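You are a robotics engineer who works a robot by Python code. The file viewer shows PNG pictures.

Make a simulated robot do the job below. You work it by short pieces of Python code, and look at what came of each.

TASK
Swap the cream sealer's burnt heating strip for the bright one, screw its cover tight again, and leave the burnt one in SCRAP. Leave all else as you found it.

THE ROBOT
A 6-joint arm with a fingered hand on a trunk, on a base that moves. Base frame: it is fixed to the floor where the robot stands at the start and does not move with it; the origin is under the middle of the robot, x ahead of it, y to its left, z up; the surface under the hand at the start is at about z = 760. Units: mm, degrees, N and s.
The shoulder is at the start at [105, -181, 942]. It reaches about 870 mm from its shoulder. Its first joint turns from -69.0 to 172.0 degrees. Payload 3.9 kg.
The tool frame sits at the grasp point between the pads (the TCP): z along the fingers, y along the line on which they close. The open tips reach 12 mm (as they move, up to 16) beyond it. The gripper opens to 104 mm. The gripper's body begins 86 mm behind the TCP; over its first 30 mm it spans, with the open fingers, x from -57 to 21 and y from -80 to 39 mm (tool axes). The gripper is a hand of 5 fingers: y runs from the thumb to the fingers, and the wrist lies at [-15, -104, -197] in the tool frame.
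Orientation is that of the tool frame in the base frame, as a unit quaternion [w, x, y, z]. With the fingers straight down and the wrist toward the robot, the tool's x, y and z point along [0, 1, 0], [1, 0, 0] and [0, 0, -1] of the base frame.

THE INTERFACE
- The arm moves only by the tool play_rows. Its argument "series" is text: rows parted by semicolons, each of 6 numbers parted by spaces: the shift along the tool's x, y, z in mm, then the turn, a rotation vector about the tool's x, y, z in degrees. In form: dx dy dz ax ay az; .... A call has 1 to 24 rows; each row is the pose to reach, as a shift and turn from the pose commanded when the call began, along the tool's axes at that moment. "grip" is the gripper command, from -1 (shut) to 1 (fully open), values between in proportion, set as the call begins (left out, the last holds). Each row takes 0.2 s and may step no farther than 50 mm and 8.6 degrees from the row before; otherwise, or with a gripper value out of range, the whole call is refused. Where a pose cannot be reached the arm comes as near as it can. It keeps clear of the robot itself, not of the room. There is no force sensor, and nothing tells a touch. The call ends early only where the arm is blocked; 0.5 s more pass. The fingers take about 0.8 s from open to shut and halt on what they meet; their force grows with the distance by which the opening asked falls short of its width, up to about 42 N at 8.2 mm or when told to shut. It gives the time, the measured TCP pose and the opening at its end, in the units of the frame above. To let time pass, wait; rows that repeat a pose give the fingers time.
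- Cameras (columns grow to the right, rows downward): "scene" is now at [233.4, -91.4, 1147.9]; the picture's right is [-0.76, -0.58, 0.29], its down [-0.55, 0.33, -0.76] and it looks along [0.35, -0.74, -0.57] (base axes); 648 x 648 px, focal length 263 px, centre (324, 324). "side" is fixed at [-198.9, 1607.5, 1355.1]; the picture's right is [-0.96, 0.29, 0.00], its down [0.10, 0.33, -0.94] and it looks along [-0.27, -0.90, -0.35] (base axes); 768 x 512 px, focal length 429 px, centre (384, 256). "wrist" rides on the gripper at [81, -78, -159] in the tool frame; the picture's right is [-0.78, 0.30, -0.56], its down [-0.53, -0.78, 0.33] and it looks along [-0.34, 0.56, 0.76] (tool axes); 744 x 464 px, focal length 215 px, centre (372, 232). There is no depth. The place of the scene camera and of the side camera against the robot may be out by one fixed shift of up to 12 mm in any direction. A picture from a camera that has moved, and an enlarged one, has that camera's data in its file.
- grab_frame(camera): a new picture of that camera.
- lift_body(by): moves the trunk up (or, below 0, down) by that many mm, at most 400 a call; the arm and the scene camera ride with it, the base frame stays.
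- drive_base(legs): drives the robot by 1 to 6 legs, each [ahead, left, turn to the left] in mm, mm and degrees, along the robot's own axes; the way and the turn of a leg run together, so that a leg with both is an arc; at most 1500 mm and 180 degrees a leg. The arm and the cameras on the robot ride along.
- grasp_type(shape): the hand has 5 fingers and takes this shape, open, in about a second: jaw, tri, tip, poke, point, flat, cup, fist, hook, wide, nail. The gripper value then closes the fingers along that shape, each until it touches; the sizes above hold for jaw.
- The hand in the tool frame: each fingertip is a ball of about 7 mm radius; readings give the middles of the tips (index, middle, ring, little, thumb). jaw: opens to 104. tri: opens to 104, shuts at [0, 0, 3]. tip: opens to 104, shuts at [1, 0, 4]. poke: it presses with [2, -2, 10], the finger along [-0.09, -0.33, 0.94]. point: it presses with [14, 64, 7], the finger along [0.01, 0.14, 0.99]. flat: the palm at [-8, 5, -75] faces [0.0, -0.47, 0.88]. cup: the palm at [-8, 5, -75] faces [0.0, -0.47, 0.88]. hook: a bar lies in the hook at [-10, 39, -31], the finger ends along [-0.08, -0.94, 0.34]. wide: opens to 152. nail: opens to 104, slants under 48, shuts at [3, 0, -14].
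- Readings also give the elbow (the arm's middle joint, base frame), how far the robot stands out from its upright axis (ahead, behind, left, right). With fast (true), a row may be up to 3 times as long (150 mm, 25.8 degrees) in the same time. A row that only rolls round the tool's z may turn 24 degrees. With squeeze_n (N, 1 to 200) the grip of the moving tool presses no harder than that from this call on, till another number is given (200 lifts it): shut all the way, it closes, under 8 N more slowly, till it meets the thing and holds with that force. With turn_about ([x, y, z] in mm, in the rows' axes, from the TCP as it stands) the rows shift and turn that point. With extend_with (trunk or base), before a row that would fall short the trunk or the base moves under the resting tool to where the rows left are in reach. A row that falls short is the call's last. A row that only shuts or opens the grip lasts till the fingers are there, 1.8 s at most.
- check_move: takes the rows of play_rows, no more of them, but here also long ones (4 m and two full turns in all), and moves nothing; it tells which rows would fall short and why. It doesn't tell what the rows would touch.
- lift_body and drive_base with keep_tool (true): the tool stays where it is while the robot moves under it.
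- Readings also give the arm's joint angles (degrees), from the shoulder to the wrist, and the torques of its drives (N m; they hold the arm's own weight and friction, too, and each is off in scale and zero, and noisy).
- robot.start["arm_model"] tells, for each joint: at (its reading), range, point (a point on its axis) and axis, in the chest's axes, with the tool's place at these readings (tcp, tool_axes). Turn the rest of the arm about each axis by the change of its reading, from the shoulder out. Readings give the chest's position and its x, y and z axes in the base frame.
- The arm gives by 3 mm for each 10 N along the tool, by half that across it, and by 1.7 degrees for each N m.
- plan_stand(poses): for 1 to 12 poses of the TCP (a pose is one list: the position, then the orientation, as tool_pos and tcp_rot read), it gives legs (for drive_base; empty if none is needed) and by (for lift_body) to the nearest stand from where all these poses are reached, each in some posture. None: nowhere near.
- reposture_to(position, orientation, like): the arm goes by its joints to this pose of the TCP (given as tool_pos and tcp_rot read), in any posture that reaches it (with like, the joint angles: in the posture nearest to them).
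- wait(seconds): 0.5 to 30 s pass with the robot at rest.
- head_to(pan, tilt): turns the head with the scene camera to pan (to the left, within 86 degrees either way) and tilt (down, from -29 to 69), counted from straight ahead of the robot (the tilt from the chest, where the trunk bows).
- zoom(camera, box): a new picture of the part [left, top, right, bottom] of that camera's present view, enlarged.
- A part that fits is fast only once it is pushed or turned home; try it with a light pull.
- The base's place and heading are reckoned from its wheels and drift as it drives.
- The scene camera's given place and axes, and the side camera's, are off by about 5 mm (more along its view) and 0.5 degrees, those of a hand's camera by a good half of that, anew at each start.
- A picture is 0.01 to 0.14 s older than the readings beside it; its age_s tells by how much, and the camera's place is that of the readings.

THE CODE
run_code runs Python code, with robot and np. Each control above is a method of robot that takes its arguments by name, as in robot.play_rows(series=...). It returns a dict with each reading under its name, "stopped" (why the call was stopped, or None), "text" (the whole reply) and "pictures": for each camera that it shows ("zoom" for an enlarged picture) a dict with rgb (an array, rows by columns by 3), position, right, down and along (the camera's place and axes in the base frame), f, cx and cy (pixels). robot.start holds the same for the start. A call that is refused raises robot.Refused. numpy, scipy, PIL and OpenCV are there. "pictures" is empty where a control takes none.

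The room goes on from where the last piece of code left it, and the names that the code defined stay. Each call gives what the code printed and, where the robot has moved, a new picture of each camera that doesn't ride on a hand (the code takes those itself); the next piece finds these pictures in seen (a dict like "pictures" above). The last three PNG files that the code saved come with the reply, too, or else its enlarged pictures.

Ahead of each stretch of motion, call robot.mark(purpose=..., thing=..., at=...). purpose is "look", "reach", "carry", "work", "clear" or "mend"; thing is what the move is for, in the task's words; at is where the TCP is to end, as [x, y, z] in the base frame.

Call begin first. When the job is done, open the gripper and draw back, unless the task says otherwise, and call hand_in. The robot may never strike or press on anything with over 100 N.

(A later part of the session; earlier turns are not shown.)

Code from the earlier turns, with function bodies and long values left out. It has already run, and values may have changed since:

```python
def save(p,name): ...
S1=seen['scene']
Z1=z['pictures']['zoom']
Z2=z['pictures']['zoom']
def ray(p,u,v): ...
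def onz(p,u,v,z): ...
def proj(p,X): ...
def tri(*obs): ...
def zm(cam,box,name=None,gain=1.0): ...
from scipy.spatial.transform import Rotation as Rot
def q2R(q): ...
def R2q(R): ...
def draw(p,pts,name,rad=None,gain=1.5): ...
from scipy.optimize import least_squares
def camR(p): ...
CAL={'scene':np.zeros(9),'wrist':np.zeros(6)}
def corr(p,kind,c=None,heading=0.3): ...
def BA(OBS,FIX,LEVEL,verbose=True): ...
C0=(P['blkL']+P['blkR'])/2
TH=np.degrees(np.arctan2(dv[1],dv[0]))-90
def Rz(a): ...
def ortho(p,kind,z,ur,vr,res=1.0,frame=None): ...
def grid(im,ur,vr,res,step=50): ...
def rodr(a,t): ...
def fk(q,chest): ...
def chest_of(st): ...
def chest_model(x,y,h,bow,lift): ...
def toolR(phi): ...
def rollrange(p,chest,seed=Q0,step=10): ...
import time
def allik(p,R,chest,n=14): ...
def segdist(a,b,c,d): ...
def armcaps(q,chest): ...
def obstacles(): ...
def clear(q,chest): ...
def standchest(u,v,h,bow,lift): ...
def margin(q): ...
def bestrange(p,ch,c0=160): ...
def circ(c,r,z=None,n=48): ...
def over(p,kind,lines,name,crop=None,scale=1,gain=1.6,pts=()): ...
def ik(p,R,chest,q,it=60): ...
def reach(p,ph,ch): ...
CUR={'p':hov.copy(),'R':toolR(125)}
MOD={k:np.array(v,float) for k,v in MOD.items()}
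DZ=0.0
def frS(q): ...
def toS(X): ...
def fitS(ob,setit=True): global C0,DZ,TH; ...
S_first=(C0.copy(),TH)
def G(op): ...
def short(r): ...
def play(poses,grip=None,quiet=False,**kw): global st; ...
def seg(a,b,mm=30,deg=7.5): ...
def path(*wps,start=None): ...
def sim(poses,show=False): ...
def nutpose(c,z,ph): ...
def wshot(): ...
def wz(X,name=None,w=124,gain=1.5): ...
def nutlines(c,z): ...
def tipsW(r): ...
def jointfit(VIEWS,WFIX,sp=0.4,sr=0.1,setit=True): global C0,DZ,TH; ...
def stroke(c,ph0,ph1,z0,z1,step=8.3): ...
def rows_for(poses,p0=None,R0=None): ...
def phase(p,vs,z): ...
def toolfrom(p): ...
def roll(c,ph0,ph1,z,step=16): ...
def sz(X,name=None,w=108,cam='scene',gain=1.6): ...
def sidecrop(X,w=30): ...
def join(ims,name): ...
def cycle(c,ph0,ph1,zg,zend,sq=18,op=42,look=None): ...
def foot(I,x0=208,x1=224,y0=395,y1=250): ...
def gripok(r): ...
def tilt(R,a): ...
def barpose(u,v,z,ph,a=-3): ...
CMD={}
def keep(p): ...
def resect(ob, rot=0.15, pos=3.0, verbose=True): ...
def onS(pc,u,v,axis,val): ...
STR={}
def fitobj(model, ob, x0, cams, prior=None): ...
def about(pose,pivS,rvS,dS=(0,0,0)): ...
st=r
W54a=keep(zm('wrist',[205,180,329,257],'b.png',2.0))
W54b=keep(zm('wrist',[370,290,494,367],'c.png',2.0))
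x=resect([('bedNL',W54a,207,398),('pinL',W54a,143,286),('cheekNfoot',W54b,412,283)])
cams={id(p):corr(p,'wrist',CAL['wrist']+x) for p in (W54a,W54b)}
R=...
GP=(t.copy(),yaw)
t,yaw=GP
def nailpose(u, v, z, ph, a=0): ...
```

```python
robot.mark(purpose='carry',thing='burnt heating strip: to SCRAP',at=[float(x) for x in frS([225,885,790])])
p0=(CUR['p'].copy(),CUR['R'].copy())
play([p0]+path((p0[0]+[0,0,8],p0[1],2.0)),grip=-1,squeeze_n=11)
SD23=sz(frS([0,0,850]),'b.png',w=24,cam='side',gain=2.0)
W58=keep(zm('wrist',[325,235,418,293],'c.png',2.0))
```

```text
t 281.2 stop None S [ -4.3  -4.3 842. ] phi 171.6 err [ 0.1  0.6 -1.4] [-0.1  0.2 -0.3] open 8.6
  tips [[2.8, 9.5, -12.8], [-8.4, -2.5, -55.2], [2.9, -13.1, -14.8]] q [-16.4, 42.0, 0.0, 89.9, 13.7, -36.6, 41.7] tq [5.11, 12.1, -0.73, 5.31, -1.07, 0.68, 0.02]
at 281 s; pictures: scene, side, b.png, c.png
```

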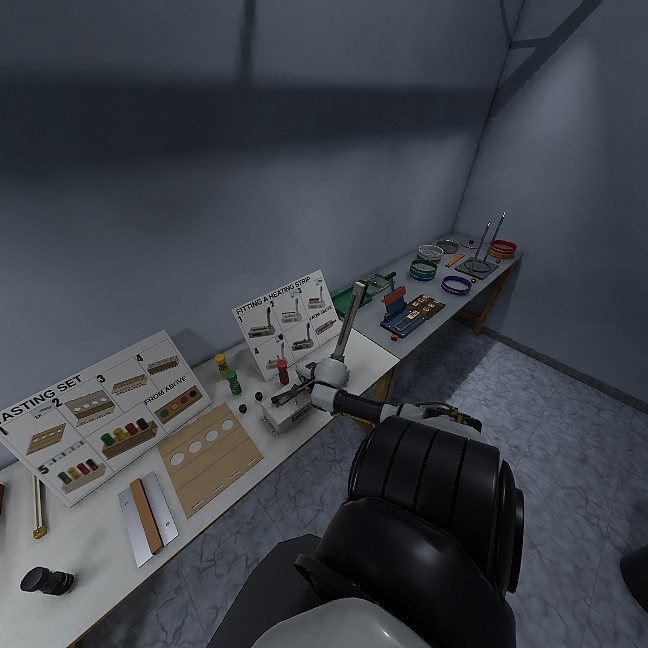

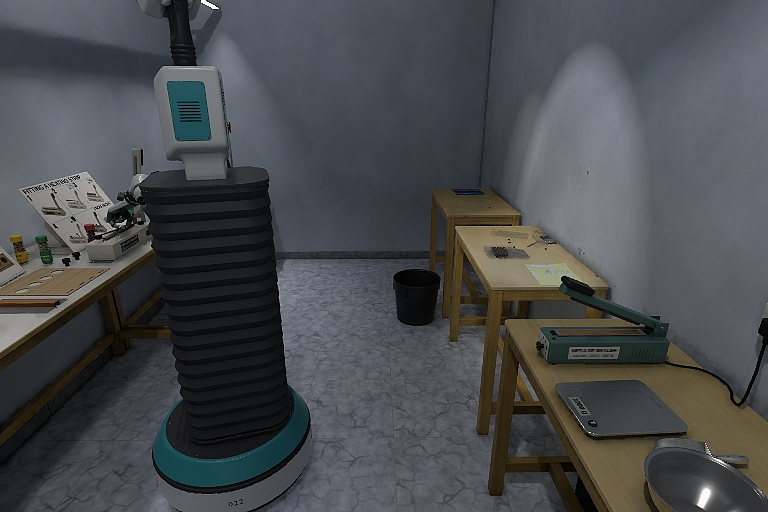

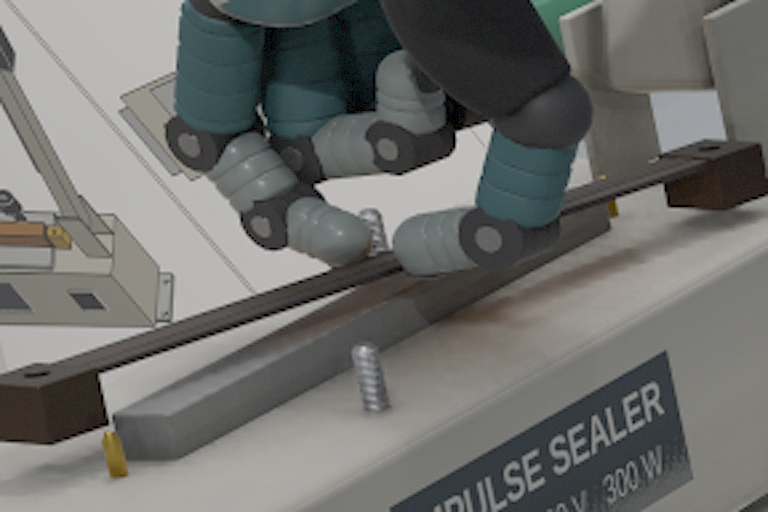

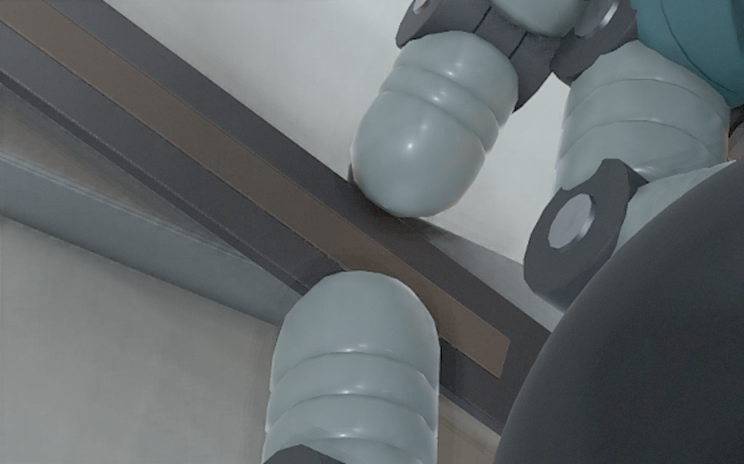

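```python
W58f=keep(wshot())
p0=(CUR['p'].copy(),CUR['R'].copy())
play(path((p0[0]+[0,0,32],p0[1],8.0)))
SD24=sz(frS([0,0,870]),'b.png',w=50,cam='side',gain=2.0)
W59=keep(zm('wrist',[325,235,418,293],'c.png',2.0)); W59f=keep(wshot())
join([over(W58f,'wrist',[],None,crop=(180,130,480,380),scale=2.4),over(W59f,'wrist',[],None,crop=(180,130,480,380),scale=2.4)],'a.png')
```

```text
t 282.7 stop None S [ -6.2  -5.1 875.1] phi 171.6 err [-2.   0.3 -0.3] [-0.1  0.2 -0.3] open 8.0
  tips [[3.9, 11.3, -12.7], [-8.9, -3.4, -59.1], [2.9, -13.1, -14.8]] q [-20.1, 47.9, 0.0, 95.8, 14.8, -39.1, 47.6] tq [5.55, 12.61, -0.54, 4.81, -1.07, 0.53, 0.06]
at 283 s; pictures: scene, side, b.png, c.png, a.png
```

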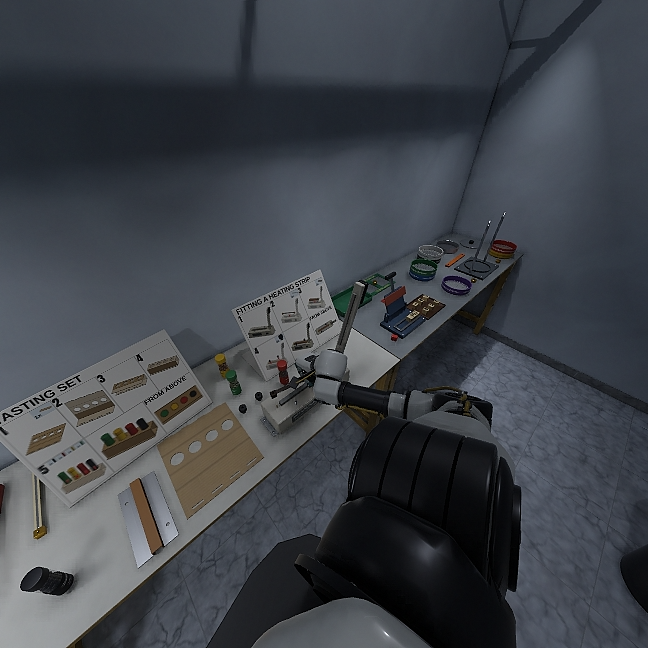

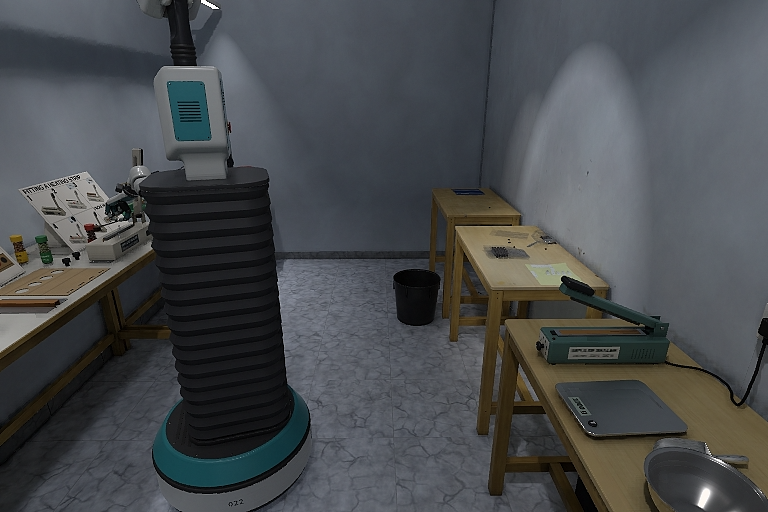

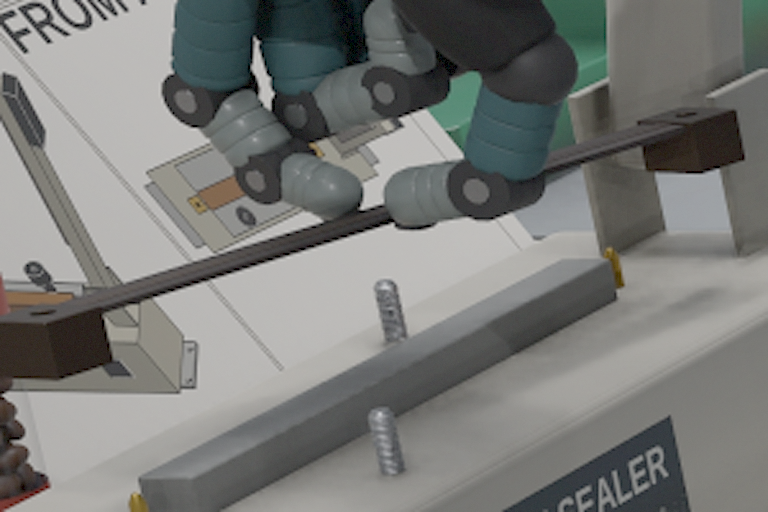

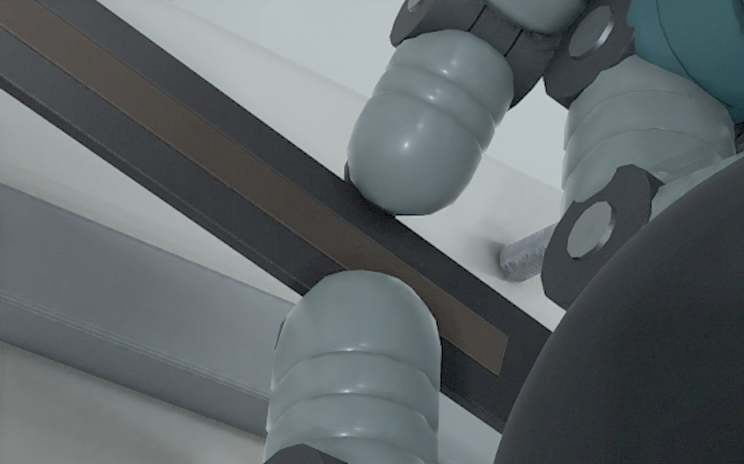

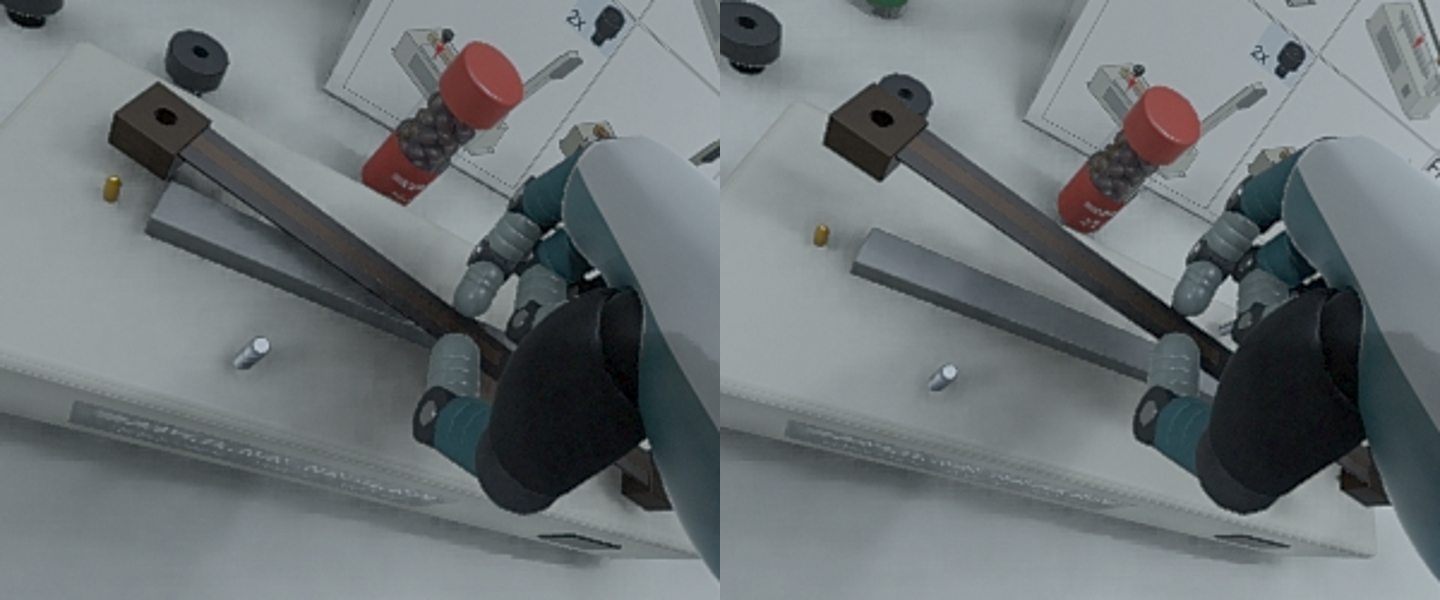

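```python
SZ7=sz(frS([0,0,840]),None,w=108)
# SCRAP and the bright strip, from the first stand (head camera, first frame)
def S0f(X): return Rz(-S_first[1])@(np.array(X)-[S_first[0][0],S_first[0][1],0])
z1=corr(Z1,'scene'); z2=corr(Z2,'scene')
for n,(p,u,v,z) in dict(hole=(z2,267,453,774.5),rib=(z2,442,303,773),footNR=(z1,168,404,761),footFR=(z1,518,162,761),footNL=(z1,72,349,761),card=(z2,427,497,761)).items(): print(n,S0f(onz(p,u,v,z)))
for z in (790,795,800):
    print(z,[S0f(onz(z1,u,v,z)).round().tolist() for u,v in ((50,304),(152,364),(513,117),(407,87))])
def chest2(u,v,h,lift):
    b=frS([u,v,0]); bow=21.5*(380-lift)/380; R=Rz(h+TH)@Rot.from_euler('y',bow,degrees=True).as_matrix()
    return np.array([b[0],b[1],704.4+lift])+Rz(h+TH)@[-30,-3,0]+R@[0,0,270],R
def best(pose,ch):
    out=None
    for seed in ([10,16,0,80,-20,-90,90],[30,10,0,60,-20,-80,100],[30,40,0,60,20,-60,-60]):
        q,ok=ik(pose[0],pose[1],ch,seed,60)
        if ok and q[1]<85:
            A_=armcaps(q,ch); low=min(min(A_[k][0][2],A_[k][1][2])-55 for k in ('fore','upper'))
            return round(margin(q)),round(low),round(clear(q,ch)[0]),q.round().tolist()
    return None
pg=nailpose(257,730,771,90,-6); ph_=nailpose(200,760,900,90,-6); pt_=nailpose(225,880,780,90,-6)
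for lift in (150,230,300):
  for h in (16,0,-15):
    for v in (900,1000,1100):
        c2=chest2(-430,v,h,lift); a,b,c=best(pg,c2),best(ph_,c2),best(pt_,c2)
        print(lift,h,v,a,b and b[:3],c and c[:3])
```

```text
hole [144.1 732.6 774.5]
rib [252.3 731.7 773. ]
footNR [ 57.2 834.9 761. ]
footFR [350.5 801.6 761. ]
footNL [ 65.  935.1 761. ]
card [161.8 673.5 761. ]
790 [[70.0, 941.0, 790.0], [59.0, 833.0, 790.0], [358.0, 805.0, 790.0], [367.0, 909.0, 790.0]]
795 [[66.0, 933.0, 795.0], [55.0, 826.0, 795.0], [351.0, 799.0, 795.0], [359.0, 901.0, 795.0]]
800 [[63.0, 924.0, 800.0], [52.0, 819.0, 800.0], [343.0, 792.0, 800.0], [352.0, 893.0, 800.0]]
150 16 900 (10, 852, 26, [60.0, 0.0, 0.0, 49.0, -42.0, -105.0, 98.0]) None (5, 864, 172)
150 16 1000 (13, 840, 26, [56.0, 11.0, 0.0, 54.0, -35.0, -102.0, 91.0]) None (4, 837, 172)
150 16 1100 (18, 847, 26, [55.0, 22.0, 0.0, 53.0, -27.0, -97.0, 88.0]) None (5, 817, 172)
150 0 900 (2, 856, 26, [82.0, -16.0, 0.0, 4.0, -46.0, -89.0, 113.0]) None None
150 0 1000 (16, 853, 26, [72.0, -7.0, 0.0, 26.0, -46.0, -91.0, 98.0]) (3, 882, 79) (1, 863, 172)
150 0 1100 (22, 853, 26, [73.0, 2.0, 0.0, 24.0, -42.0, -84.0, 93.0]) (6, 876, 79) (10, 862, 172)
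150 -15 900 None None None
150 -15 1000 None None None
150 -15 1100 None (5, 930, 79) None
230 16 900 (9, 857, 26, [67.0, 0.0, 0.0, 11.0, -41.0, -85.0, 115.0]) (1, 924, 79) None
230 16 1000 (24, 854, 26, [58.0, 9.0, 0.0, 26.0, -36.0, -85.0, 105.0]) (2, 908, 79) (18, 864, 172)
230 16 1100 (18, 853, 26, [60.0, 18.0, 0.0, 20.0, -33.0, -77.0, 100.0]) (5, 910, 79) (19, 863, 172)
230 0 900 None (2, 982, 79) None
230 0 1000 None (11, 956, 79) None
230 0 1100 None (16, 950, 79) None
230 -15 900 None None None
230 -15 1000 None None None
230 -15 1100 None (7, 982, 79) None
300 16 900 None (11, 983, 79) None
300 16 1000 None (12, 981, 79) None
300 16 1100 None (16, 981, 79) None
300 0 900 None (4, 986, 79) None
300 0 1000 None (13, 982, 79) None
300 0 1100 None (22, 982, 79) None
300 -15 900 None None None
300 -15 1000 None None None
300 -15 1100 None None None
at 283 s; pictures: 398_zoom.png
```

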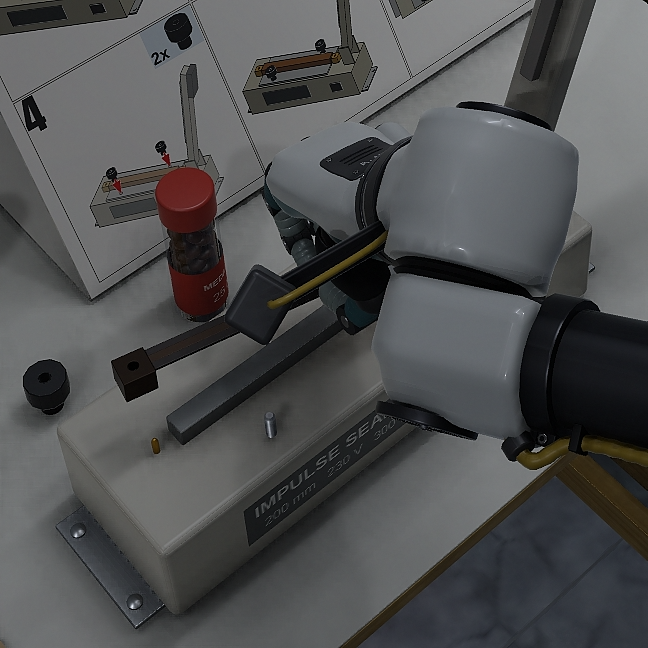

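```python
s1=corr(S1,'scene')
print([S0f(onz(s1,u,v,760)).round().tolist() for u,v in ((100,345),(128,328),(2,260))],[S0f(onz(s1,u,v,0)).round().tolist() for u,v in ((230,448),(248,441))])
def pitchp(pose,a): return (pose[0],pose[1]@Rot.from_euler('y',a,degrees=True).as_matrix())
pg=nailpose(256,732,772,89.5,0); pu=nailpose(256,735,830,89.5,0); pt_=nailpose(213,872,776,84.3,-6); pt2=nailpose(200,872,850,90,-6)
out=[]
t0=time.time()
for lift in (150,200,250,300,380):
  for h in (10,20,30,45):
    for u,v in ((-420,780),(-420,830),(-440,880),(-465,940),(-485,1020)):
        c2=chest2(u,v,h,lift); a=best(pg,c2)
        if a is None or a[0]<6: continue
        print(lift,h,u,v,a,[x and x[:2] for x in (best(pu,c2),best(pt_,c2),best(pt2,c2))])
print(time.time()-t0)
```

```text
[[-185.0, 1012.0, 760.0], [-121.0, 1004.0, 760.0], [-188.0, 1942.0, 760.0]] [[-158.0, 1036.0, 0.0], [-93.0, 987.0, 0.0]]
150 10 -420 780 (7, 873, 19, [71.0, -16.0, 0.0, 28.0, -42.0, -103.0, 111.0]) [(5, 924), None, None]
150 10 -420 830 (11, 872, 19, [66.0, -12.0, 0.0, 39.0, -43.0, -104.0, 104.0]) [(4, 899), None, None]
150 10 -440 880 (14, 871, 19, [68.0, -7.0, 0.0, 36.0, -40.0, -101.0, 102.0]) [(8, 906), (2, 867), None]
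150 10 -465 940 (22, 871, 19, [74.0, -1.0, 0.0, 24.0, -36.0, -93.0, 101.0]) [(14, 929), (8, 864), (2, 908)]
150 20 -440 880 (7, 851, 19, [60.0, 5.0, 0.0, 52.0, -34.0, -108.0, 99.0]) [(1, 867), (1, 862), None]
150 20 -465 940 (13, 870, 19, [63.0, 11.0, 0.0, 45.0, -30.0, -102.0, 97.0]) [(6, 884), (3, 860), None]
150 20 -485 1020 (22, 871, 19, [68.0, 19.0, 0.0, 34.0, -26.0, -93.0, 94.0]) [(14, 908), (7, 859), None]
150 30 -465 940 (6, 843, 19, [52.0, 25.0, 0.0, 59.0, -18.0, -109.0, 98.0]) [None, None, None]
150 30 -485 1020 (14, 867, 19, [55.0, 33.0, 0.0, 50.0, -13.0, -101.0, 95.0]) [(7, 882), None, None]
150 45 -485 1020 (12, 873, 19, [21.0, 61.0, 0.0, 68.0, 26.0, -103.0, 113.0]) [(6, 932), None, None]
200 10 -420 830 (12, 874, 19, [70.0, -11.0, 0.0, 17.0, -40.0, -92.0, 115.0]) [(11, 930), None, None]
200 20 -420 780 (15, 874, 19, [62.0, -6.0, 0.0, 32.0, -37.0, -100.0, 114.0]) [(6, 930), None, (2, 938)]
200 20 -420 830 (13, 872, 19, [57.0, -1.0, 0.0, 42.0, -36.0, -102.0, 108.0]) [(5, 914), None, None]
200 20 -440 880 (17, 872, 19, [59.0, 4.0, 0.0, 38.0, -33.0, -98.0, 105.0]) [(9, 921), (12, 866), (0, 926)]
200 20 -465 940 (24, 872, 19, [65.0, 10.0, 0.0, 26.0, -30.0, -90.0, 104.0]) [(15, 929), (16, 864), (3, 921)]
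200 30 -420 780 (7, 873, 19, [53.0, 5.0, 0.0, 50.0, -30.0, -108.0, 111.0]) [None, (9, 870), None]
200 30 -420 830 (6, 872, 19, [48.0, 10.0, 0.0, 57.0, -27.0, -109.0, 107.0]) [None, (2, 865), None]
200 30 -440 880 (10, 872, 19, [49.0, 16.0, 0.0, 54.0, -23.0, -105.0, 105.0]) [(2, 891), (3, 863), None]
200 30 -465 940 (16, 871, 19, [52.0, 22.0, 0.0, 46.0, -19.0, -99.0, 102.0]) [(8, 909), (6, 862), None]
200 30 -485 1020 (27, 871, 19, [57.0, 29.0, 0.0, 33.0, -17.0, -88.0, 99.0]) [(16, 929), (9, 860), None]
200 45 -465 940 (9, 874, 19, [28.0, 45.0, 0.0, 65.0, 9.0, -106.0, 113.0]) [(0, 915), None, None]
200 45 -485 1020 (19, 872, 19, [28.0, 51.0, 0.0, 54.0, 13.0, -96.0, 108.0]) [(11, 931), None, None]
250 20 -420 830 (12, 875, 19, [64.0, -1.0, 0.0, 14.0, -35.0, -87.0, 119.0]) [(15, 931), None, (6, 938)]
250 30 -420 780 (19, 875, 19, [55.0, 4.0, 0.0, 31.0, -29.0, -96.0, 118.0]) [(9, 931), None, (4, 939)]
250 30 -420 830 (17, 873, 19, [49.0, 9.0, 0.0, 41.0, -27.0, -98.0, 113.0]) [(7, 930), None, (1, 936)]
250 30 -440 880 (21, 873, 19, [51.0, 14.0, 0.0, 36.0, -24.0, -94.0, 111.0]) [(11, 930), (10, 868), (2, 935)]
250 30 -465 940 (19, 872, 19, [58.0, 20.0, 0.0, 21.0, -23.0, -83.0, 109.0]) [(18, 929), (10, 866), (4, 934)]
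250 45 -420 780 (7, 875, 19, [37.0, 22.0, 0.0, 56.0, -13.0, -108.0, 119.0]) [None, (6, 870), None]
250 45 -420 830 (7, 875, 19, [31.0, 27.0, 0.0, 62.0, -7.0, -108.0, 118.0]) [None, (2, 867), None]
250 45 -440 880 (11, 874, 19, [30.0, 33.0, 0.0, 59.0, -2.0, -104.0, 116.0]) [(2, 930), (3, 865), None]
250 45 -465 940 (19, 873, 19, [32.0, 38.0, 0.0, 50.0, 1.0, -96.0, 112.0]) [(9, 931), (6, 864), None]
250 45 -485 1020 (31, 872, 19, [37.0, 44.0, 0.0, 33.0, 2.0, -83.0, 106.0]) [(19, 930), (11, 863), None]
300 45 -420 780 (21, 876, 19, [41.0, 19.0, 0.0, 36.0, -16.0, -94.0, 123.0]) [(8, 933), None, (3, 940)]
300 45 -420 830 (19, 875, 19, [34.0, 24.0, 0.0, 44.0, -11.0, -96.0, 120.0]) [(8, 933), (10, 871), None]
300 45 -440 880 (25, 875, 19, [35.0, 28.0, 0.0, 39.0, -8.0, -90.0, 117.0]) [(12, 932), (19, 869), (0, 937)]
300 45 -465 940 (16, 873, 19, [44.0, 33.0, 0.0, 18.0, -10.0, -77.0, 113.0]) [(20, 931), (16, 867), (3, 936)]
13.08359432220459
at 283 s; pictures: none, as the robot has not moved
```

```python
ps=path(nailpose(-6,10,905,172,-6)+(12,),nailpose(-10,90,925,168,-6)+(22,)); sim(ps)
q=np.array(st['joint angles'])
for p,R in ps: q=ik(p,R,chest_of(st),q)[0]
for lift in (380,330,280,230):
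    c2=chest2(-515,388,16,lift); q,ok=ik(*ps[-1],c2,q); print(lift,ok,q,clear(q,c2))
play(ps)
r=robot.lift_body(by=-150,keep_tool=True); st=r; print(r['text'])
W60=keep(zm('wrist',[325,235,418,293],'c.png',2.0))
```

```text
clear (np.float64(105.5015114648476), 'hand', 'lever') margin 35 end q [-13.2  35.2   0.  109.4   4.7 -60.6  46.2]
380 True [-12.8  34.4   0.  108.7   4.5 -60.2  45.6] (np.float64(201.71295458581892), 'hand', 'lever')
330 True [-15.3  46.4   0.  118.7   9.6 -65.   55.4] (np.float64(201.66007966859667), 'hand', 'lever')
280 False [-24.6  72.4   0.  126.9  14.2 -63.2  80.6] (np.float64(205.90923588726162), 'hand', 'lever')
230 False [-11.5  69.2   0.  133.3  19.5 -80.   73.5] (np.float64(221.91571303371313), 'hand', 'lever')
t 284.6 stop None S [ -9.6  86.4 918.8] phi 167.8 err [-0.9 -0.8 -0.3] [-0.3  0.2  0.2] open 7.9
  tips [[3.9, 11.3, -12.7], [-8.9, -3.4, -59.1], [2.9, -13.1, -14.8]] q [-14.1, 35.6, 0.0, 110.4, 4.1, -60.5, 47.3] tq [5.4, 9.71, -0.47, 6.51, -1.26, 0.74, 0.11]
clock: 286.7
tool_pos: [363.3, -247.6, 918.3]
tcp_rot: [0.046, 0.856, 0.514, 0.03]
opening: 7.9
shape: nail
fingertips: [[3.9, 11.3, -12.7], [-8.9, -3.4, -59.1], [-26.2, -4.3, -64.5], [-36.6, -5.2, -69.7], [2.9, -13.1, -14.8]]
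joint angles: [-19.0, 57.2, 0.0, 124.0, 14.0, -67.4, 64.1]
joint torques: [5.13, 11.37, -0.47, 4.92, -1.37, 0.48, 0.12]
elbow: [-54.7, -276.2, 1088.0]
out of reach, approached as far as the arm can: row 1
trunk travel left (down, up): [-369.0, 88.0]
robot x, y, heading: [-38.0, 179.7, 0.0]
stands out: [451.0, 306.0, 284.0, 544.0]
chest position: [-61.7, 178.7, 1265.0]
chest axes: [[0.9998, 0.0003, -0.0215], [-0.0002, 1.0, 0.0037], [0.0215, -0.0037, 0.9998]]
head pan, tilt: [-58.0, 39.9]
at 287 s; pictures: scene, side, c.png
```

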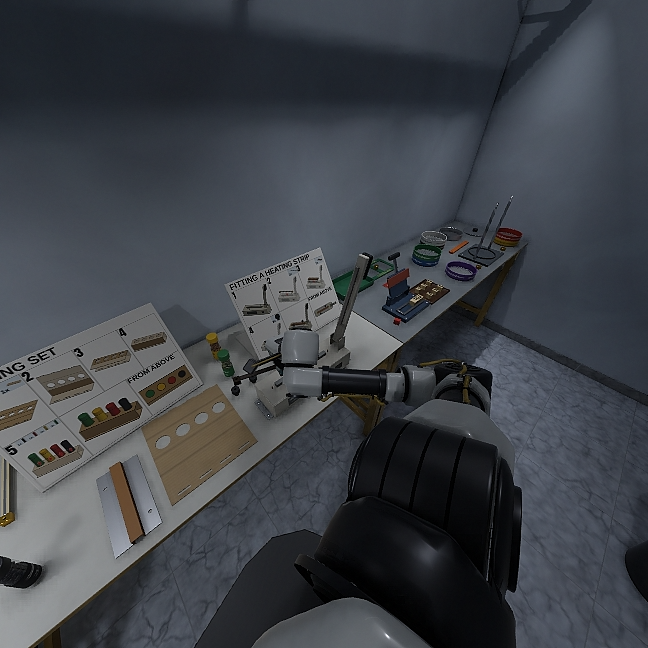

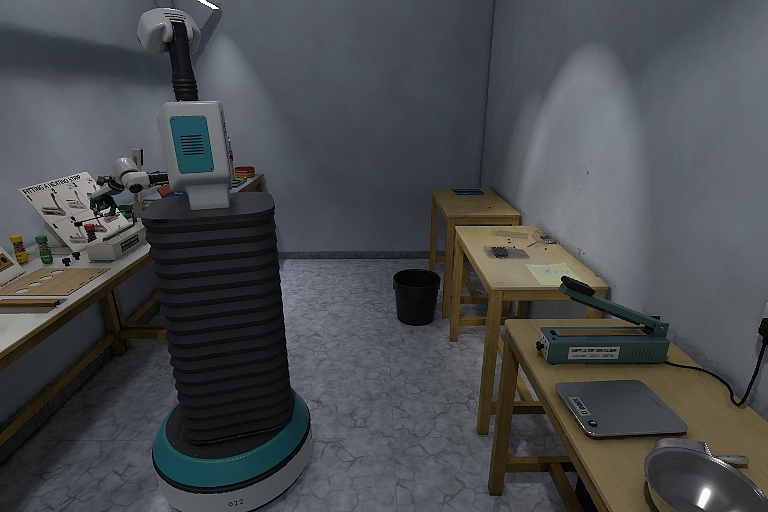

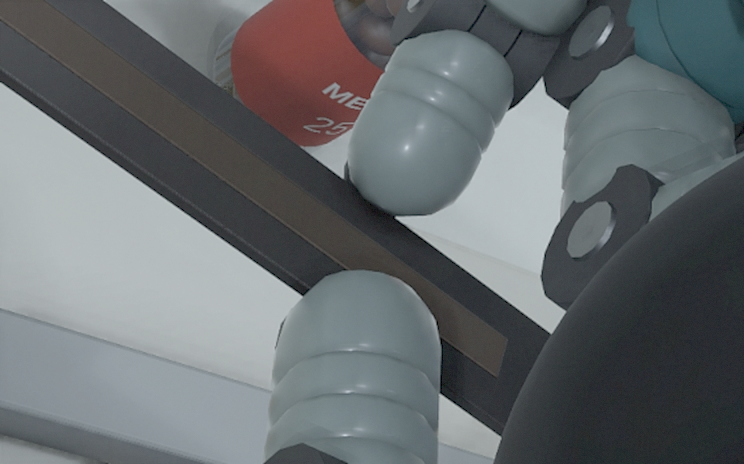

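```python
def chest2(u,v,h,lift):
    b=frS([u,v,0]); bow=max(0,21.5*(310-lift)/310); R=Rz(h+TH)@Rot.from_euler('y',bow,degrees=True).as_matrix()
    return np.array([b[0],b[1],703.5+lift])+Rz(h+TH)@[-30,-2,0]+R@[0,0,270],R
print(chest2(*toS([-38,179.7,0])[:2],-TH,292)[0],st['chest position'],toS([-38,179.7,0]))
pt_=nailpose(205,873,774,90,-3); pt2=nailpose(200,873,820,92,-3)
for lift in (170,210,250,292):
  for h in (16,25,35,45,55):
    for u,v in ((-415,780),(-422,830),(-445,880),(-470,930)):
        c2=chest2(u,v,h,lift); a=best(pg,c2)
        if a is None or a[0]<12: continue
        print(lift,h,u,v,a,[x and x[:2] for x in (best(pu,c2),best(pt_,c2),best(pt2,c2))])
```

```text
[ -62.1  177.7 1265.4] [-61.7, 178.7, 1265.0] [-513.5  386.4    0.6]
170 16 -415 780 (13, 873, 19, [65.0, -10.0, 0.0, 31.0, -39.0, -102.0, 112.0]) [(5, 926), None, None]
170 16 -422 830 (13, 872, 19, [62.0, -5.0, 0.0, 38.0, -38.0, -102.0, 107.0]) [(6, 911), (3, 870), (2, 913)]
170 16 -445 880 (18, 872, 19, [65.0, 0.0, 0.0, 31.0, -35.0, -97.0, 105.0]) [(10, 924), (8, 868), (4, 912)]
170 25 -470 930 (17, 871, 19, [60.0, 15.0, 0.0, 38.0, -26.0, -98.0, 101.0]) [(9, 909), (7, 866), (1, 878)]
170 55 -470 930 (16, 882, 19, [-6.0, 74.0, 0.0, 79.0, 51.0, -99.0, 137.0]) [None, None, None]
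210 25 -415 780 (15, 874, 19, [57.0, -1.0, 0.0, 33.0, -33.0, -100.0, 115.0]) [(6, 930), None, (6, 916)]
210 25 -422 830 (15, 873, 19, [54.0, 4.0, 0.0, 39.0, -31.0, -100.0, 110.0]) [(6, 925), (11, 871), (4, 914)]
210 25 -445 880 (20, 872, 19, [57.0, 9.0, 0.0, 32.0, -29.0, -95.0, 108.0]) [(11, 929), (13, 869), (5, 913)]
210 35 -445 880 (12, 872, 19, [45.0, 21.0, 0.0, 50.0, -18.0, -103.0, 108.0]) [(3, 908), (5, 868), None]
210 35 -470 930 (19, 872, 19, [49.0, 26.0, 0.0, 40.0, -16.0, -96.0, 105.0]) [(10, 928), (8, 867), (1, 894)]
210 45 -470 930 (13, 873, 19, [33.0, 40.0, 0.0, 54.0, 1.0, -102.0, 111.0]) [(4, 922), (1, 868), None]
210 55 -470 930 (14, 878, 19, [8.0, 58.0, 0.0, 67.0, 30.0, -101.0, 126.0]) [(10, 938), None, None]
250 35 -415 780 (17, 875, 19, [49.0, 9.0, 0.0, 34.0, -26.0, -98.0, 118.0]) [(7, 931), None, (7, 917)]
250 35 -422 830 (17, 874, 19, [45.0, 14.0, 0.0, 40.0, -23.0, -98.0, 114.0]) [(7, 931), (13, 872), (4, 915)]
250 35 -445 880 (23, 873, 19, [48.0, 19.0, 0.0, 32.0, -21.0, -92.0, 112.0]) [(12, 930), (15, 870), (6, 914)]
250 45 -445 880 (15, 874, 19, [33.0, 31.0, 0.0, 50.0, -6.0, -100.0, 115.0]) [(5, 931), (6, 870), None]
250 45 -470 930 (24, 873, 19, [38.0, 35.0, 0.0, 38.0, -5.0, -91.0, 111.0]) [(12, 930), (10, 869), (2, 914)]
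250 55 -445 880 (12, 877, 19, [14.0, 46.0, 0.0, 63.0, 16.0, -103.0, 125.0]) [(3, 936), (0, 872), None]
250 55 -470 930 (19, 875, 19, [16.0, 49.0, 0.0, 53.0, 17.0, -96.0, 120.0]) [(11, 935), (4, 871), None]
292 45 -415 780 (22, 876, 19, [41.0, 18.0, 0.0, 31.0, -17.0, -93.0, 123.0]) [(9, 933), None, (9, 919)]
292 45 -422 830 (22, 875, 19, [36.0, 23.0, 0.0, 37.0, -13.0, -93.0, 120.0]) [(10, 932), (17, 874), (6, 917)]
292 45 -445 880 (24, 874, 19, [40.0, 27.0, 0.0, 26.0, -12.0, -85.0, 117.0]) [(15, 932), (19, 872), (8, 916)]
292 55 -415 780 (14, 878, 19, [26.0, 29.0, 0.0, 49.0, -2.0, -101.0, 126.0]) [(3, 935), (11, 875), (1, 919)]
292 55 -422 830 (15, 877, 19, [20.0, 35.0, 0.0, 53.0, 4.0, -100.0, 125.0]) [(4, 935), (8, 874), None]
292 55 -445 880 (21, 876, 19, [20.0, 39.0, 0.0, 46.0, 6.0, -94.0, 122.0]) [(10, 935), (10, 873), (1, 917)]
292 55 -470 930 (28, 874, 19, [27.0, 42.0, 0.0, 30.0, 5.0, -83.0, 116.0]) [(18, 933), (14, 872), (5, 917)]
at 287 s; pictures: none, as the robot has not moved
```

```python
CUR={'p':np.array(st['tool_pos']),'R':q2R(st['tcp_rot'])}
def goto_leg(u,v):
    x,y,h=st['robot x, y, heading']; d=Rz(-h)@(frS([u,v,0])-[x,y,0]); return [float(d[0]),float(d[1]),0.0]
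STAND1=(list(st['robot x, y, heading']),C0.copy(),TH,DZ)
leg=goto_leg(-432,850); print(leg)
r=robot.drive_base(legs=[leg,[0,0,29]]); st=r; print(r['text'])
CUR={'p':np.array(st['tool_pos']),'R':q2R(st['tcp_rot'])}; print(toS(CUR['p']))
W61=keep(wshot()); over(W61,'wrist',[],'a.png',scale=1.3)
```

```text
[206.19000763257299, 423.19499908665745, 0.0]
clock: 291.1
tool_pos: [729.1, 430.9, 917.8]
tcp_rot: [0.036, 0.7, 0.712, 0.037]
opening: 7.4
shape: nail
fingertips: [[5.2, 10.5, -12.9], [-8.9, -3.4, -59.1], [-26.2, -4.3, -64.5], [-36.6, -5.2, -69.7], [2.4, -13.1, -13.7]]
joint angles: [-18.5, 56.6, 0.0, 123.8, 14.3, -67.9, 63.2]
joint torques: [5.21, 11.49, -0.37, 5.04, -1.44, 0.55, 0.13]
elbow: [377.1, 201.2, 1084.0]
trunk travel left (down, up): [-370.0, 88.0]
robot x, y, heading: [171.1, 613.5, 29.3]
stands out: [452.0, 308.0, 284.0, 542.0]
chest position: [152.3, 595.3, 1266.0]
chest axes: [[0.8737, 0.4859, -0.0213], [-0.486, 0.874, 0.0038], [0.0204, 0.007, 0.9998]]
head pan, tilt: [-58.0, 39.9]
[154.6 839.3 918.4]
at 291 s; pictures: scene, side, a.png
```

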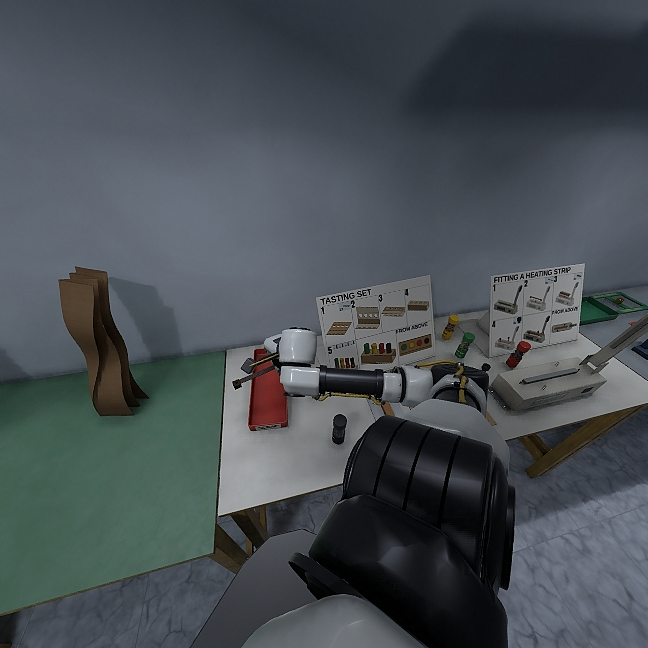

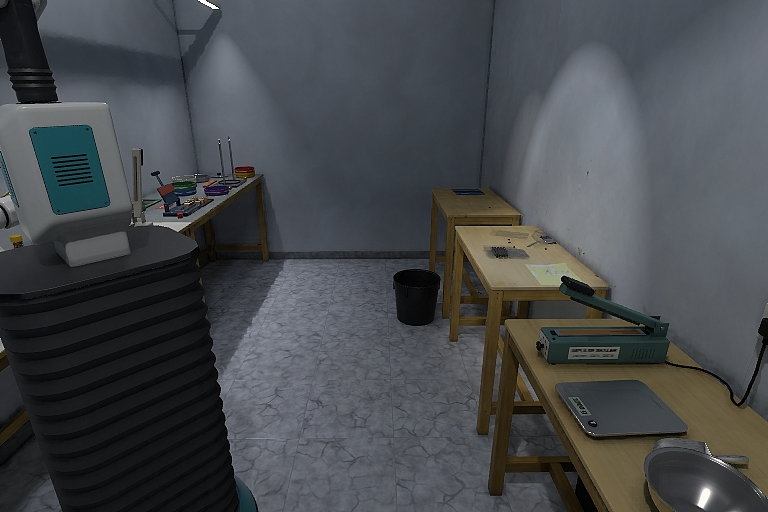

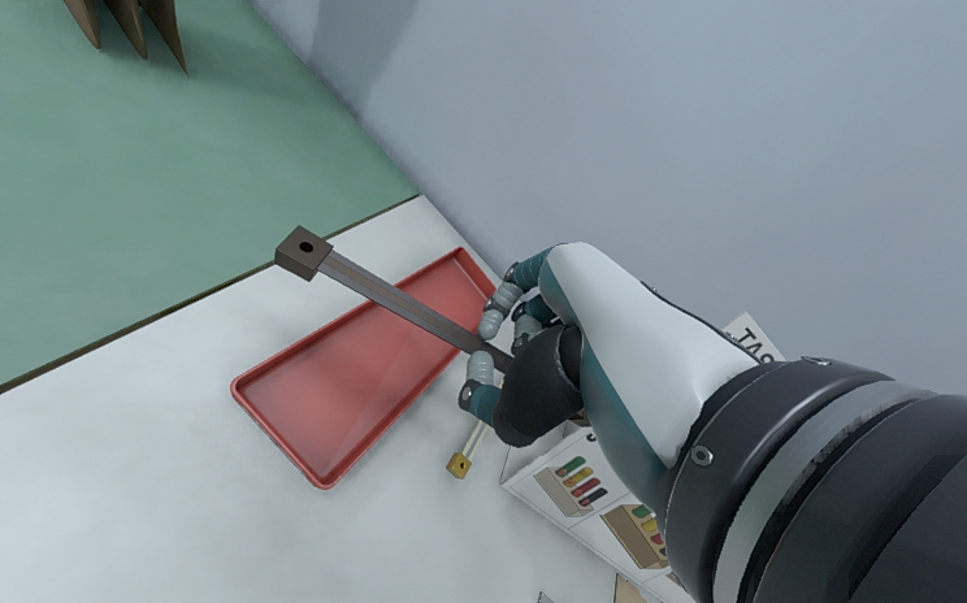

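```python
W61a=keep(zm('wrist',[180,150,304,227],'a.png',2.0)); W61b=keep(zm('wrist',[390,270,514,347],'b.png',2.0)); W61c=keep(zm('wrist',[325,235,418,293],'c.png',2.0)); W61d=keep(zm('wrist',[305,310,429,387]))
c61=corr(W61,'wrist')
for z in (786,790,794):
    print(z,[toS(onz(c61,u,v,z+DZ)).round().tolist() for u,v in ((177,294),(249,378),(354.6,189))])
print('new strip hole',toS(onz(c61,460/1.3,464/1.3,775.5)),'card',toS(onz(c61,501/1.3,486/1.3,762)))
S4=seen['scene']; S4['heading']=st['robot x, y, heading'][2]; c4=corr(S4,'scene')
print([toS(onz(c4,u,v,790)).round().tolist() for u,v in ((248,426),(288,423),(253,349))])
```

```text
786 [[70.0, 944.0, 786.0], [57.0, 836.0, 786.0], [373.0, 916.0, 786.0]]
790 [[70.0, 944.0, 790.0], [57.0, 836.0, 790.0], [368.0, 915.0, 790.0]]
794 [[69.0, 943.0, 794.0], [57.0, 837.0, 794.0], [364.0, 915.0, 794.0]]
new strip hole [144.4 739.4 776.1] card [162.7 672.3 762.6]
[[73.0, 949.0, 791.0], [57.0, 838.0, 791.0], [372.0, 926.0, 791.0]]
at 291 s; pictures: a.png, b.png, c.png
```

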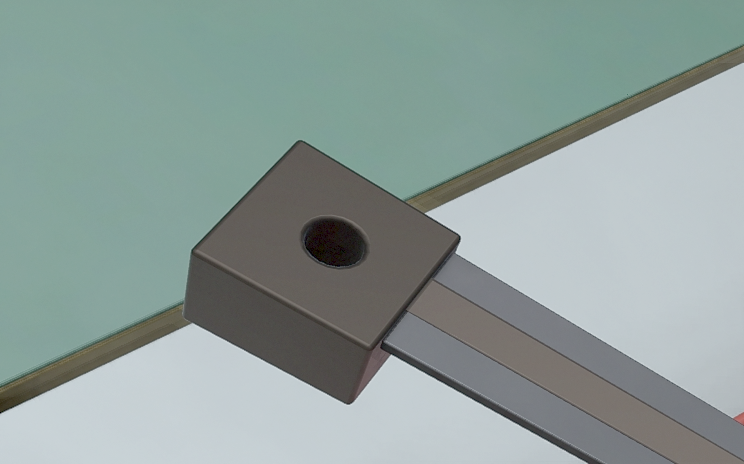

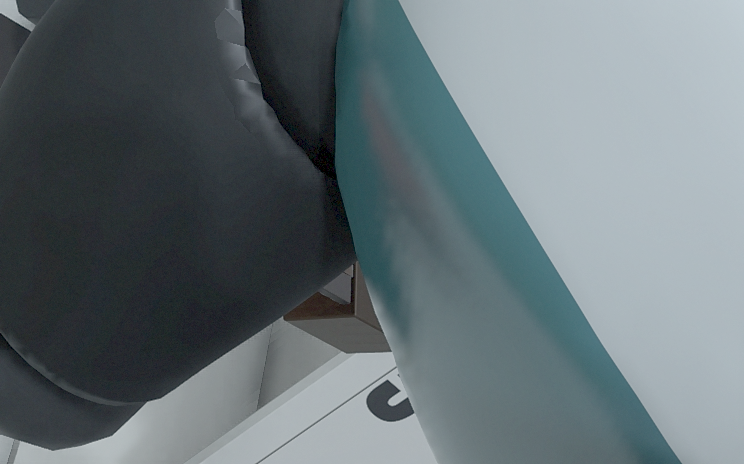

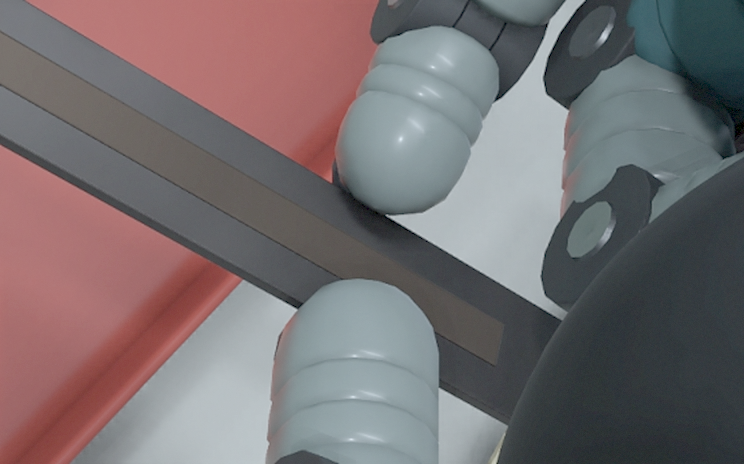

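```python
pics={id(v):v for v in list(globals().values()) if isinstance(v,dict) and 'rgb' in v and id(v) in CMD}
seenk=set(); Ts=[];Rs=[]
for i,p in pics.items():
    s_=CMD[i][2]
    if s_['clock'] in seenk: continue
    seenk.add(s_['clock']); R_=q2R(s_['tcp_rot']); Ts.append(R_.T@(np.array(p['position'])-s_['tool_pos'])); U,_,V=np.linalg.svd(camR(p)); Rs.append(R_.T@U@V)
Ts=np.array(Ts); print(len(Ts),np.median(Ts,0),Ts.std(0)); CAMT=np.clip(np.median(Ts,0),[80.5,-78.5,-159.5],[81.5,-77.5,-158.5]); CAMR=Rot.from_matrix(np.array(Rs)).mean().as_matrix(); print(np.round(CAMR.T,3).tolist())
def toolcam(p):
    q=dict(p); q.update(position=CAMT,right=CAMR[:,0],down=CAMR[:,1],along=CAMR[:,2]); return corr(q,'wrist')
RT0=np.array([[0,1,0],[1,0,0],[0,0,-1.]])  # model (u,v,up) into tool axes with the thumb at -u
def inhand(model,ob,t0,prior=None):
    x0=np.array([*t0,0,0,0.]); cs={id(p):toolcam(p) for n,p,u,v in ob}
    def res(x):
        R=Rot.from_rotvec(np.radians(x[3:])).as_matrix()@RT0
        r=np.concatenate([proj(cs[id(p)],R@(model[n] if isinstance(n,str) else np.array(n,float))+x[:3])-[u,v] for n,p,u,v in ob])/1.2
        return r if prior is None else np.concatenate([r,(x-x0)/prior])
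    x=least_squares(res,x0,loss='soft_l1',f_scale=1.5).x
    print('in hand',np.round(x,2).tolist(),'res px',(res(x)[:2*len(ob)]*1.2).round(1).tolist())
    return x[:3],Rot.from_rotvec(np.radians(x[3:])).as_matrix()@RT0
th,Rh=inhand(STR,[('hL',W61a,335,242),('LFO',W61a,299,140),('LFI',W61a,461,236),('LNI',W61a,371,349),('LNO',W61a,191,251),('LNOb',W61a,183,316),('LNIb',W61a,350,405),('RNIb',W61b,283,319),('RNOb',W61b,346,352),('RNI',W61b,356,316)],[2,-1,4])
def objpose(c,yaw,th,Rh,pitch=0,roll=0):
    # tool pose that puts the held model's origin at c (S frame), its own axes turned by yaw from the S axes
    Rw=Rz(TH+yaw)@Rot.from_euler('xy',[pitch,roll],degrees=True).as_matrix(); R=Rw@Rh.T; return (frS(c)-R@th,R)
TRAY=np.array([212.5,876.]); ch=chest_of(st)
ps=path(objpose([175,865,880],-25,th,Rh)+(20,7),objpose([200,875,835],-62,th,Rh)+(20,7),objpose([*TRAY,805],-88,th,Rh)+(20,7),objpose([*TRAY,775],-92,th,Rh)+(10,7)); sim(ps); print(len(ps))
print(robot.check_move(series=rows_for(ps))['text'])
```

```text
24 [  81.8  -79.4 -159.3] [0.7 1.1 0.9]
[[-0.776, 0.296, -0.557], [-0.535, -0.777, 0.332], [-0.334, 0.556, 0.761]]
in hand [3.05, -2.11, 3.05, 3.83, 2.11, -2.72] res px [-1.7, 0.6, 1.3, -0.2, 1.2, 1.3, 0.0, 1.3, -0.0, -0.1, -1.1, -1.7, 0.3, -1.0, 0.6, -0.0, 2.0, 1.3, -5.6, -2.1]
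clear (np.float64(144.42694451461367), 'hand', 'tc1') margin 8 end q [ 54.7  11.2   0.   10.1 -22.9 -93.  133. ]
21
every row is in reach
fingertips at the last pose, as now bent (base frame): [[794.0, 438.0, 792.0], [788.0, 459.0, 837.0], [773.0, 466.0, 844.0], [763.0, 471.0, 849.0], [800.0, 461.0, 791.0]]
at 291 s; pictures: scene, side
```

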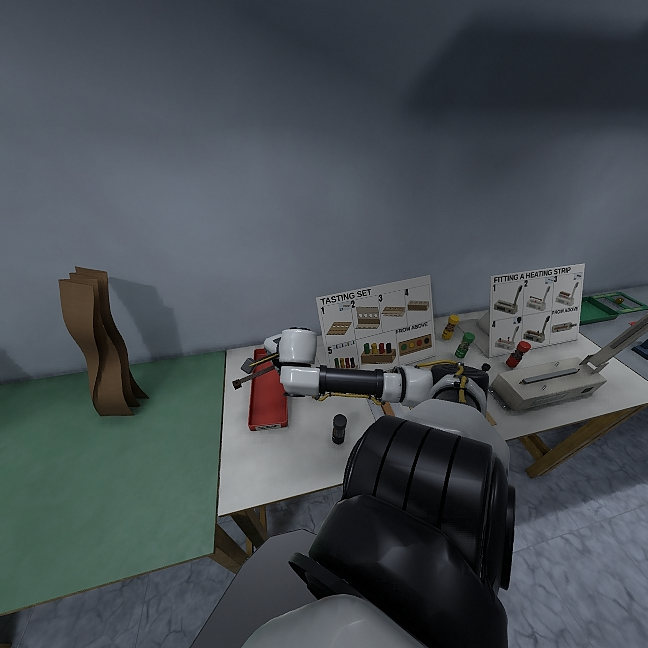

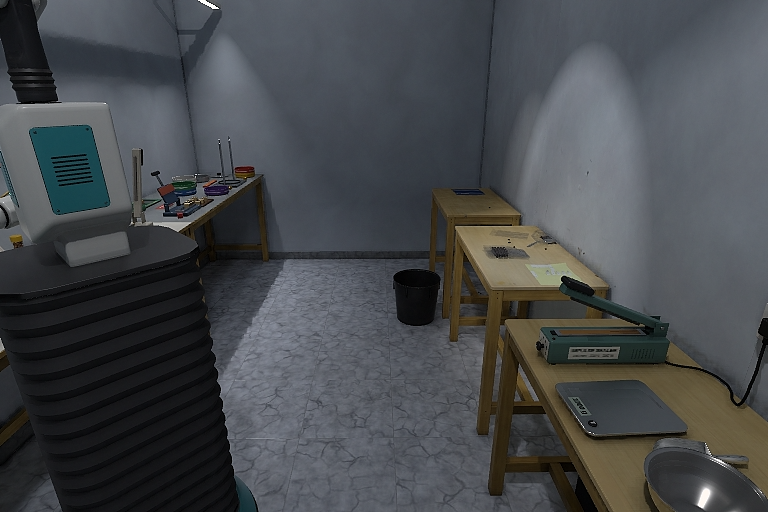

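```python
TRAY=np.array([200,876.])
ps=path(objpose([170,865,880],-25,th,Rh)+(20,7),objpose([190,875,835],-62,th,Rh)+(20,7),objpose([*TRAY,805],-87,th,Rh)+(20,7),objpose([*TRAY,774],-90,th,Rh)+(10,7)); sim(ps+[objpose([*TRAY,763],-90,th,Rh)])
robot.mark(purpose='carry',thing='burnt heating strip: to SCRAP',at=[float(x) for x in objpose([*TRAY,764],-90,th,Rh)[0]])
play(ps)
W62=keep(wshot()); over(W62,'wrist',[],'a.png',scale=1.3)
def sz(X,name=None,w=108,cam='scene',gain=1.6):
    W=robot.grab_frame(camera=cam)['pictures'][cam]; W['heading']=st['robot x, y, heading'][2]; u,v=proj(corr(W,'scene') if cam=='scene' else W,X); H,Wd=W['rgb'].shape[:2]; h=round(w*H/Wd)
    u=np.clip(u,w/2,Wd-w/2); v=np.clip(v,h/2,H-h/2)
    p=zm(cam,[round(u-w/2),round(v-h/2),round(u-w/2)+w,round(v-h/2)+h],name,gain); p['heading']=W['heading']; return p
SZ8=sz(frS([220,810,780]),'b.png',w=120)
```

```text
clear (np.float64(144.86817787670938), 'hand', 'tc1') margin 6 end q [ 46.4  10.4   0.   24.1 -22.7 -97.9 130.3]
t 296.5 stop None S [196.8 874.6 777.5] phi 87.2 err [-0.1  0.4  0.2] [-0.   0.1  0.2] open 7.2
  tips [[3.4, 11.1, -13.0], [-8.9, -3.4, -59.1], [2.4, -12.9, -14.9]] q [43.1, 10.8, 0.0, 33.1, -22.4, -103.0, 128.5] tq [16.47, 4.68, -0.6, 6.4, -1.39, -0.6, 0.03]
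at 296 s; pictures: scene, side, a.png, b.png
```

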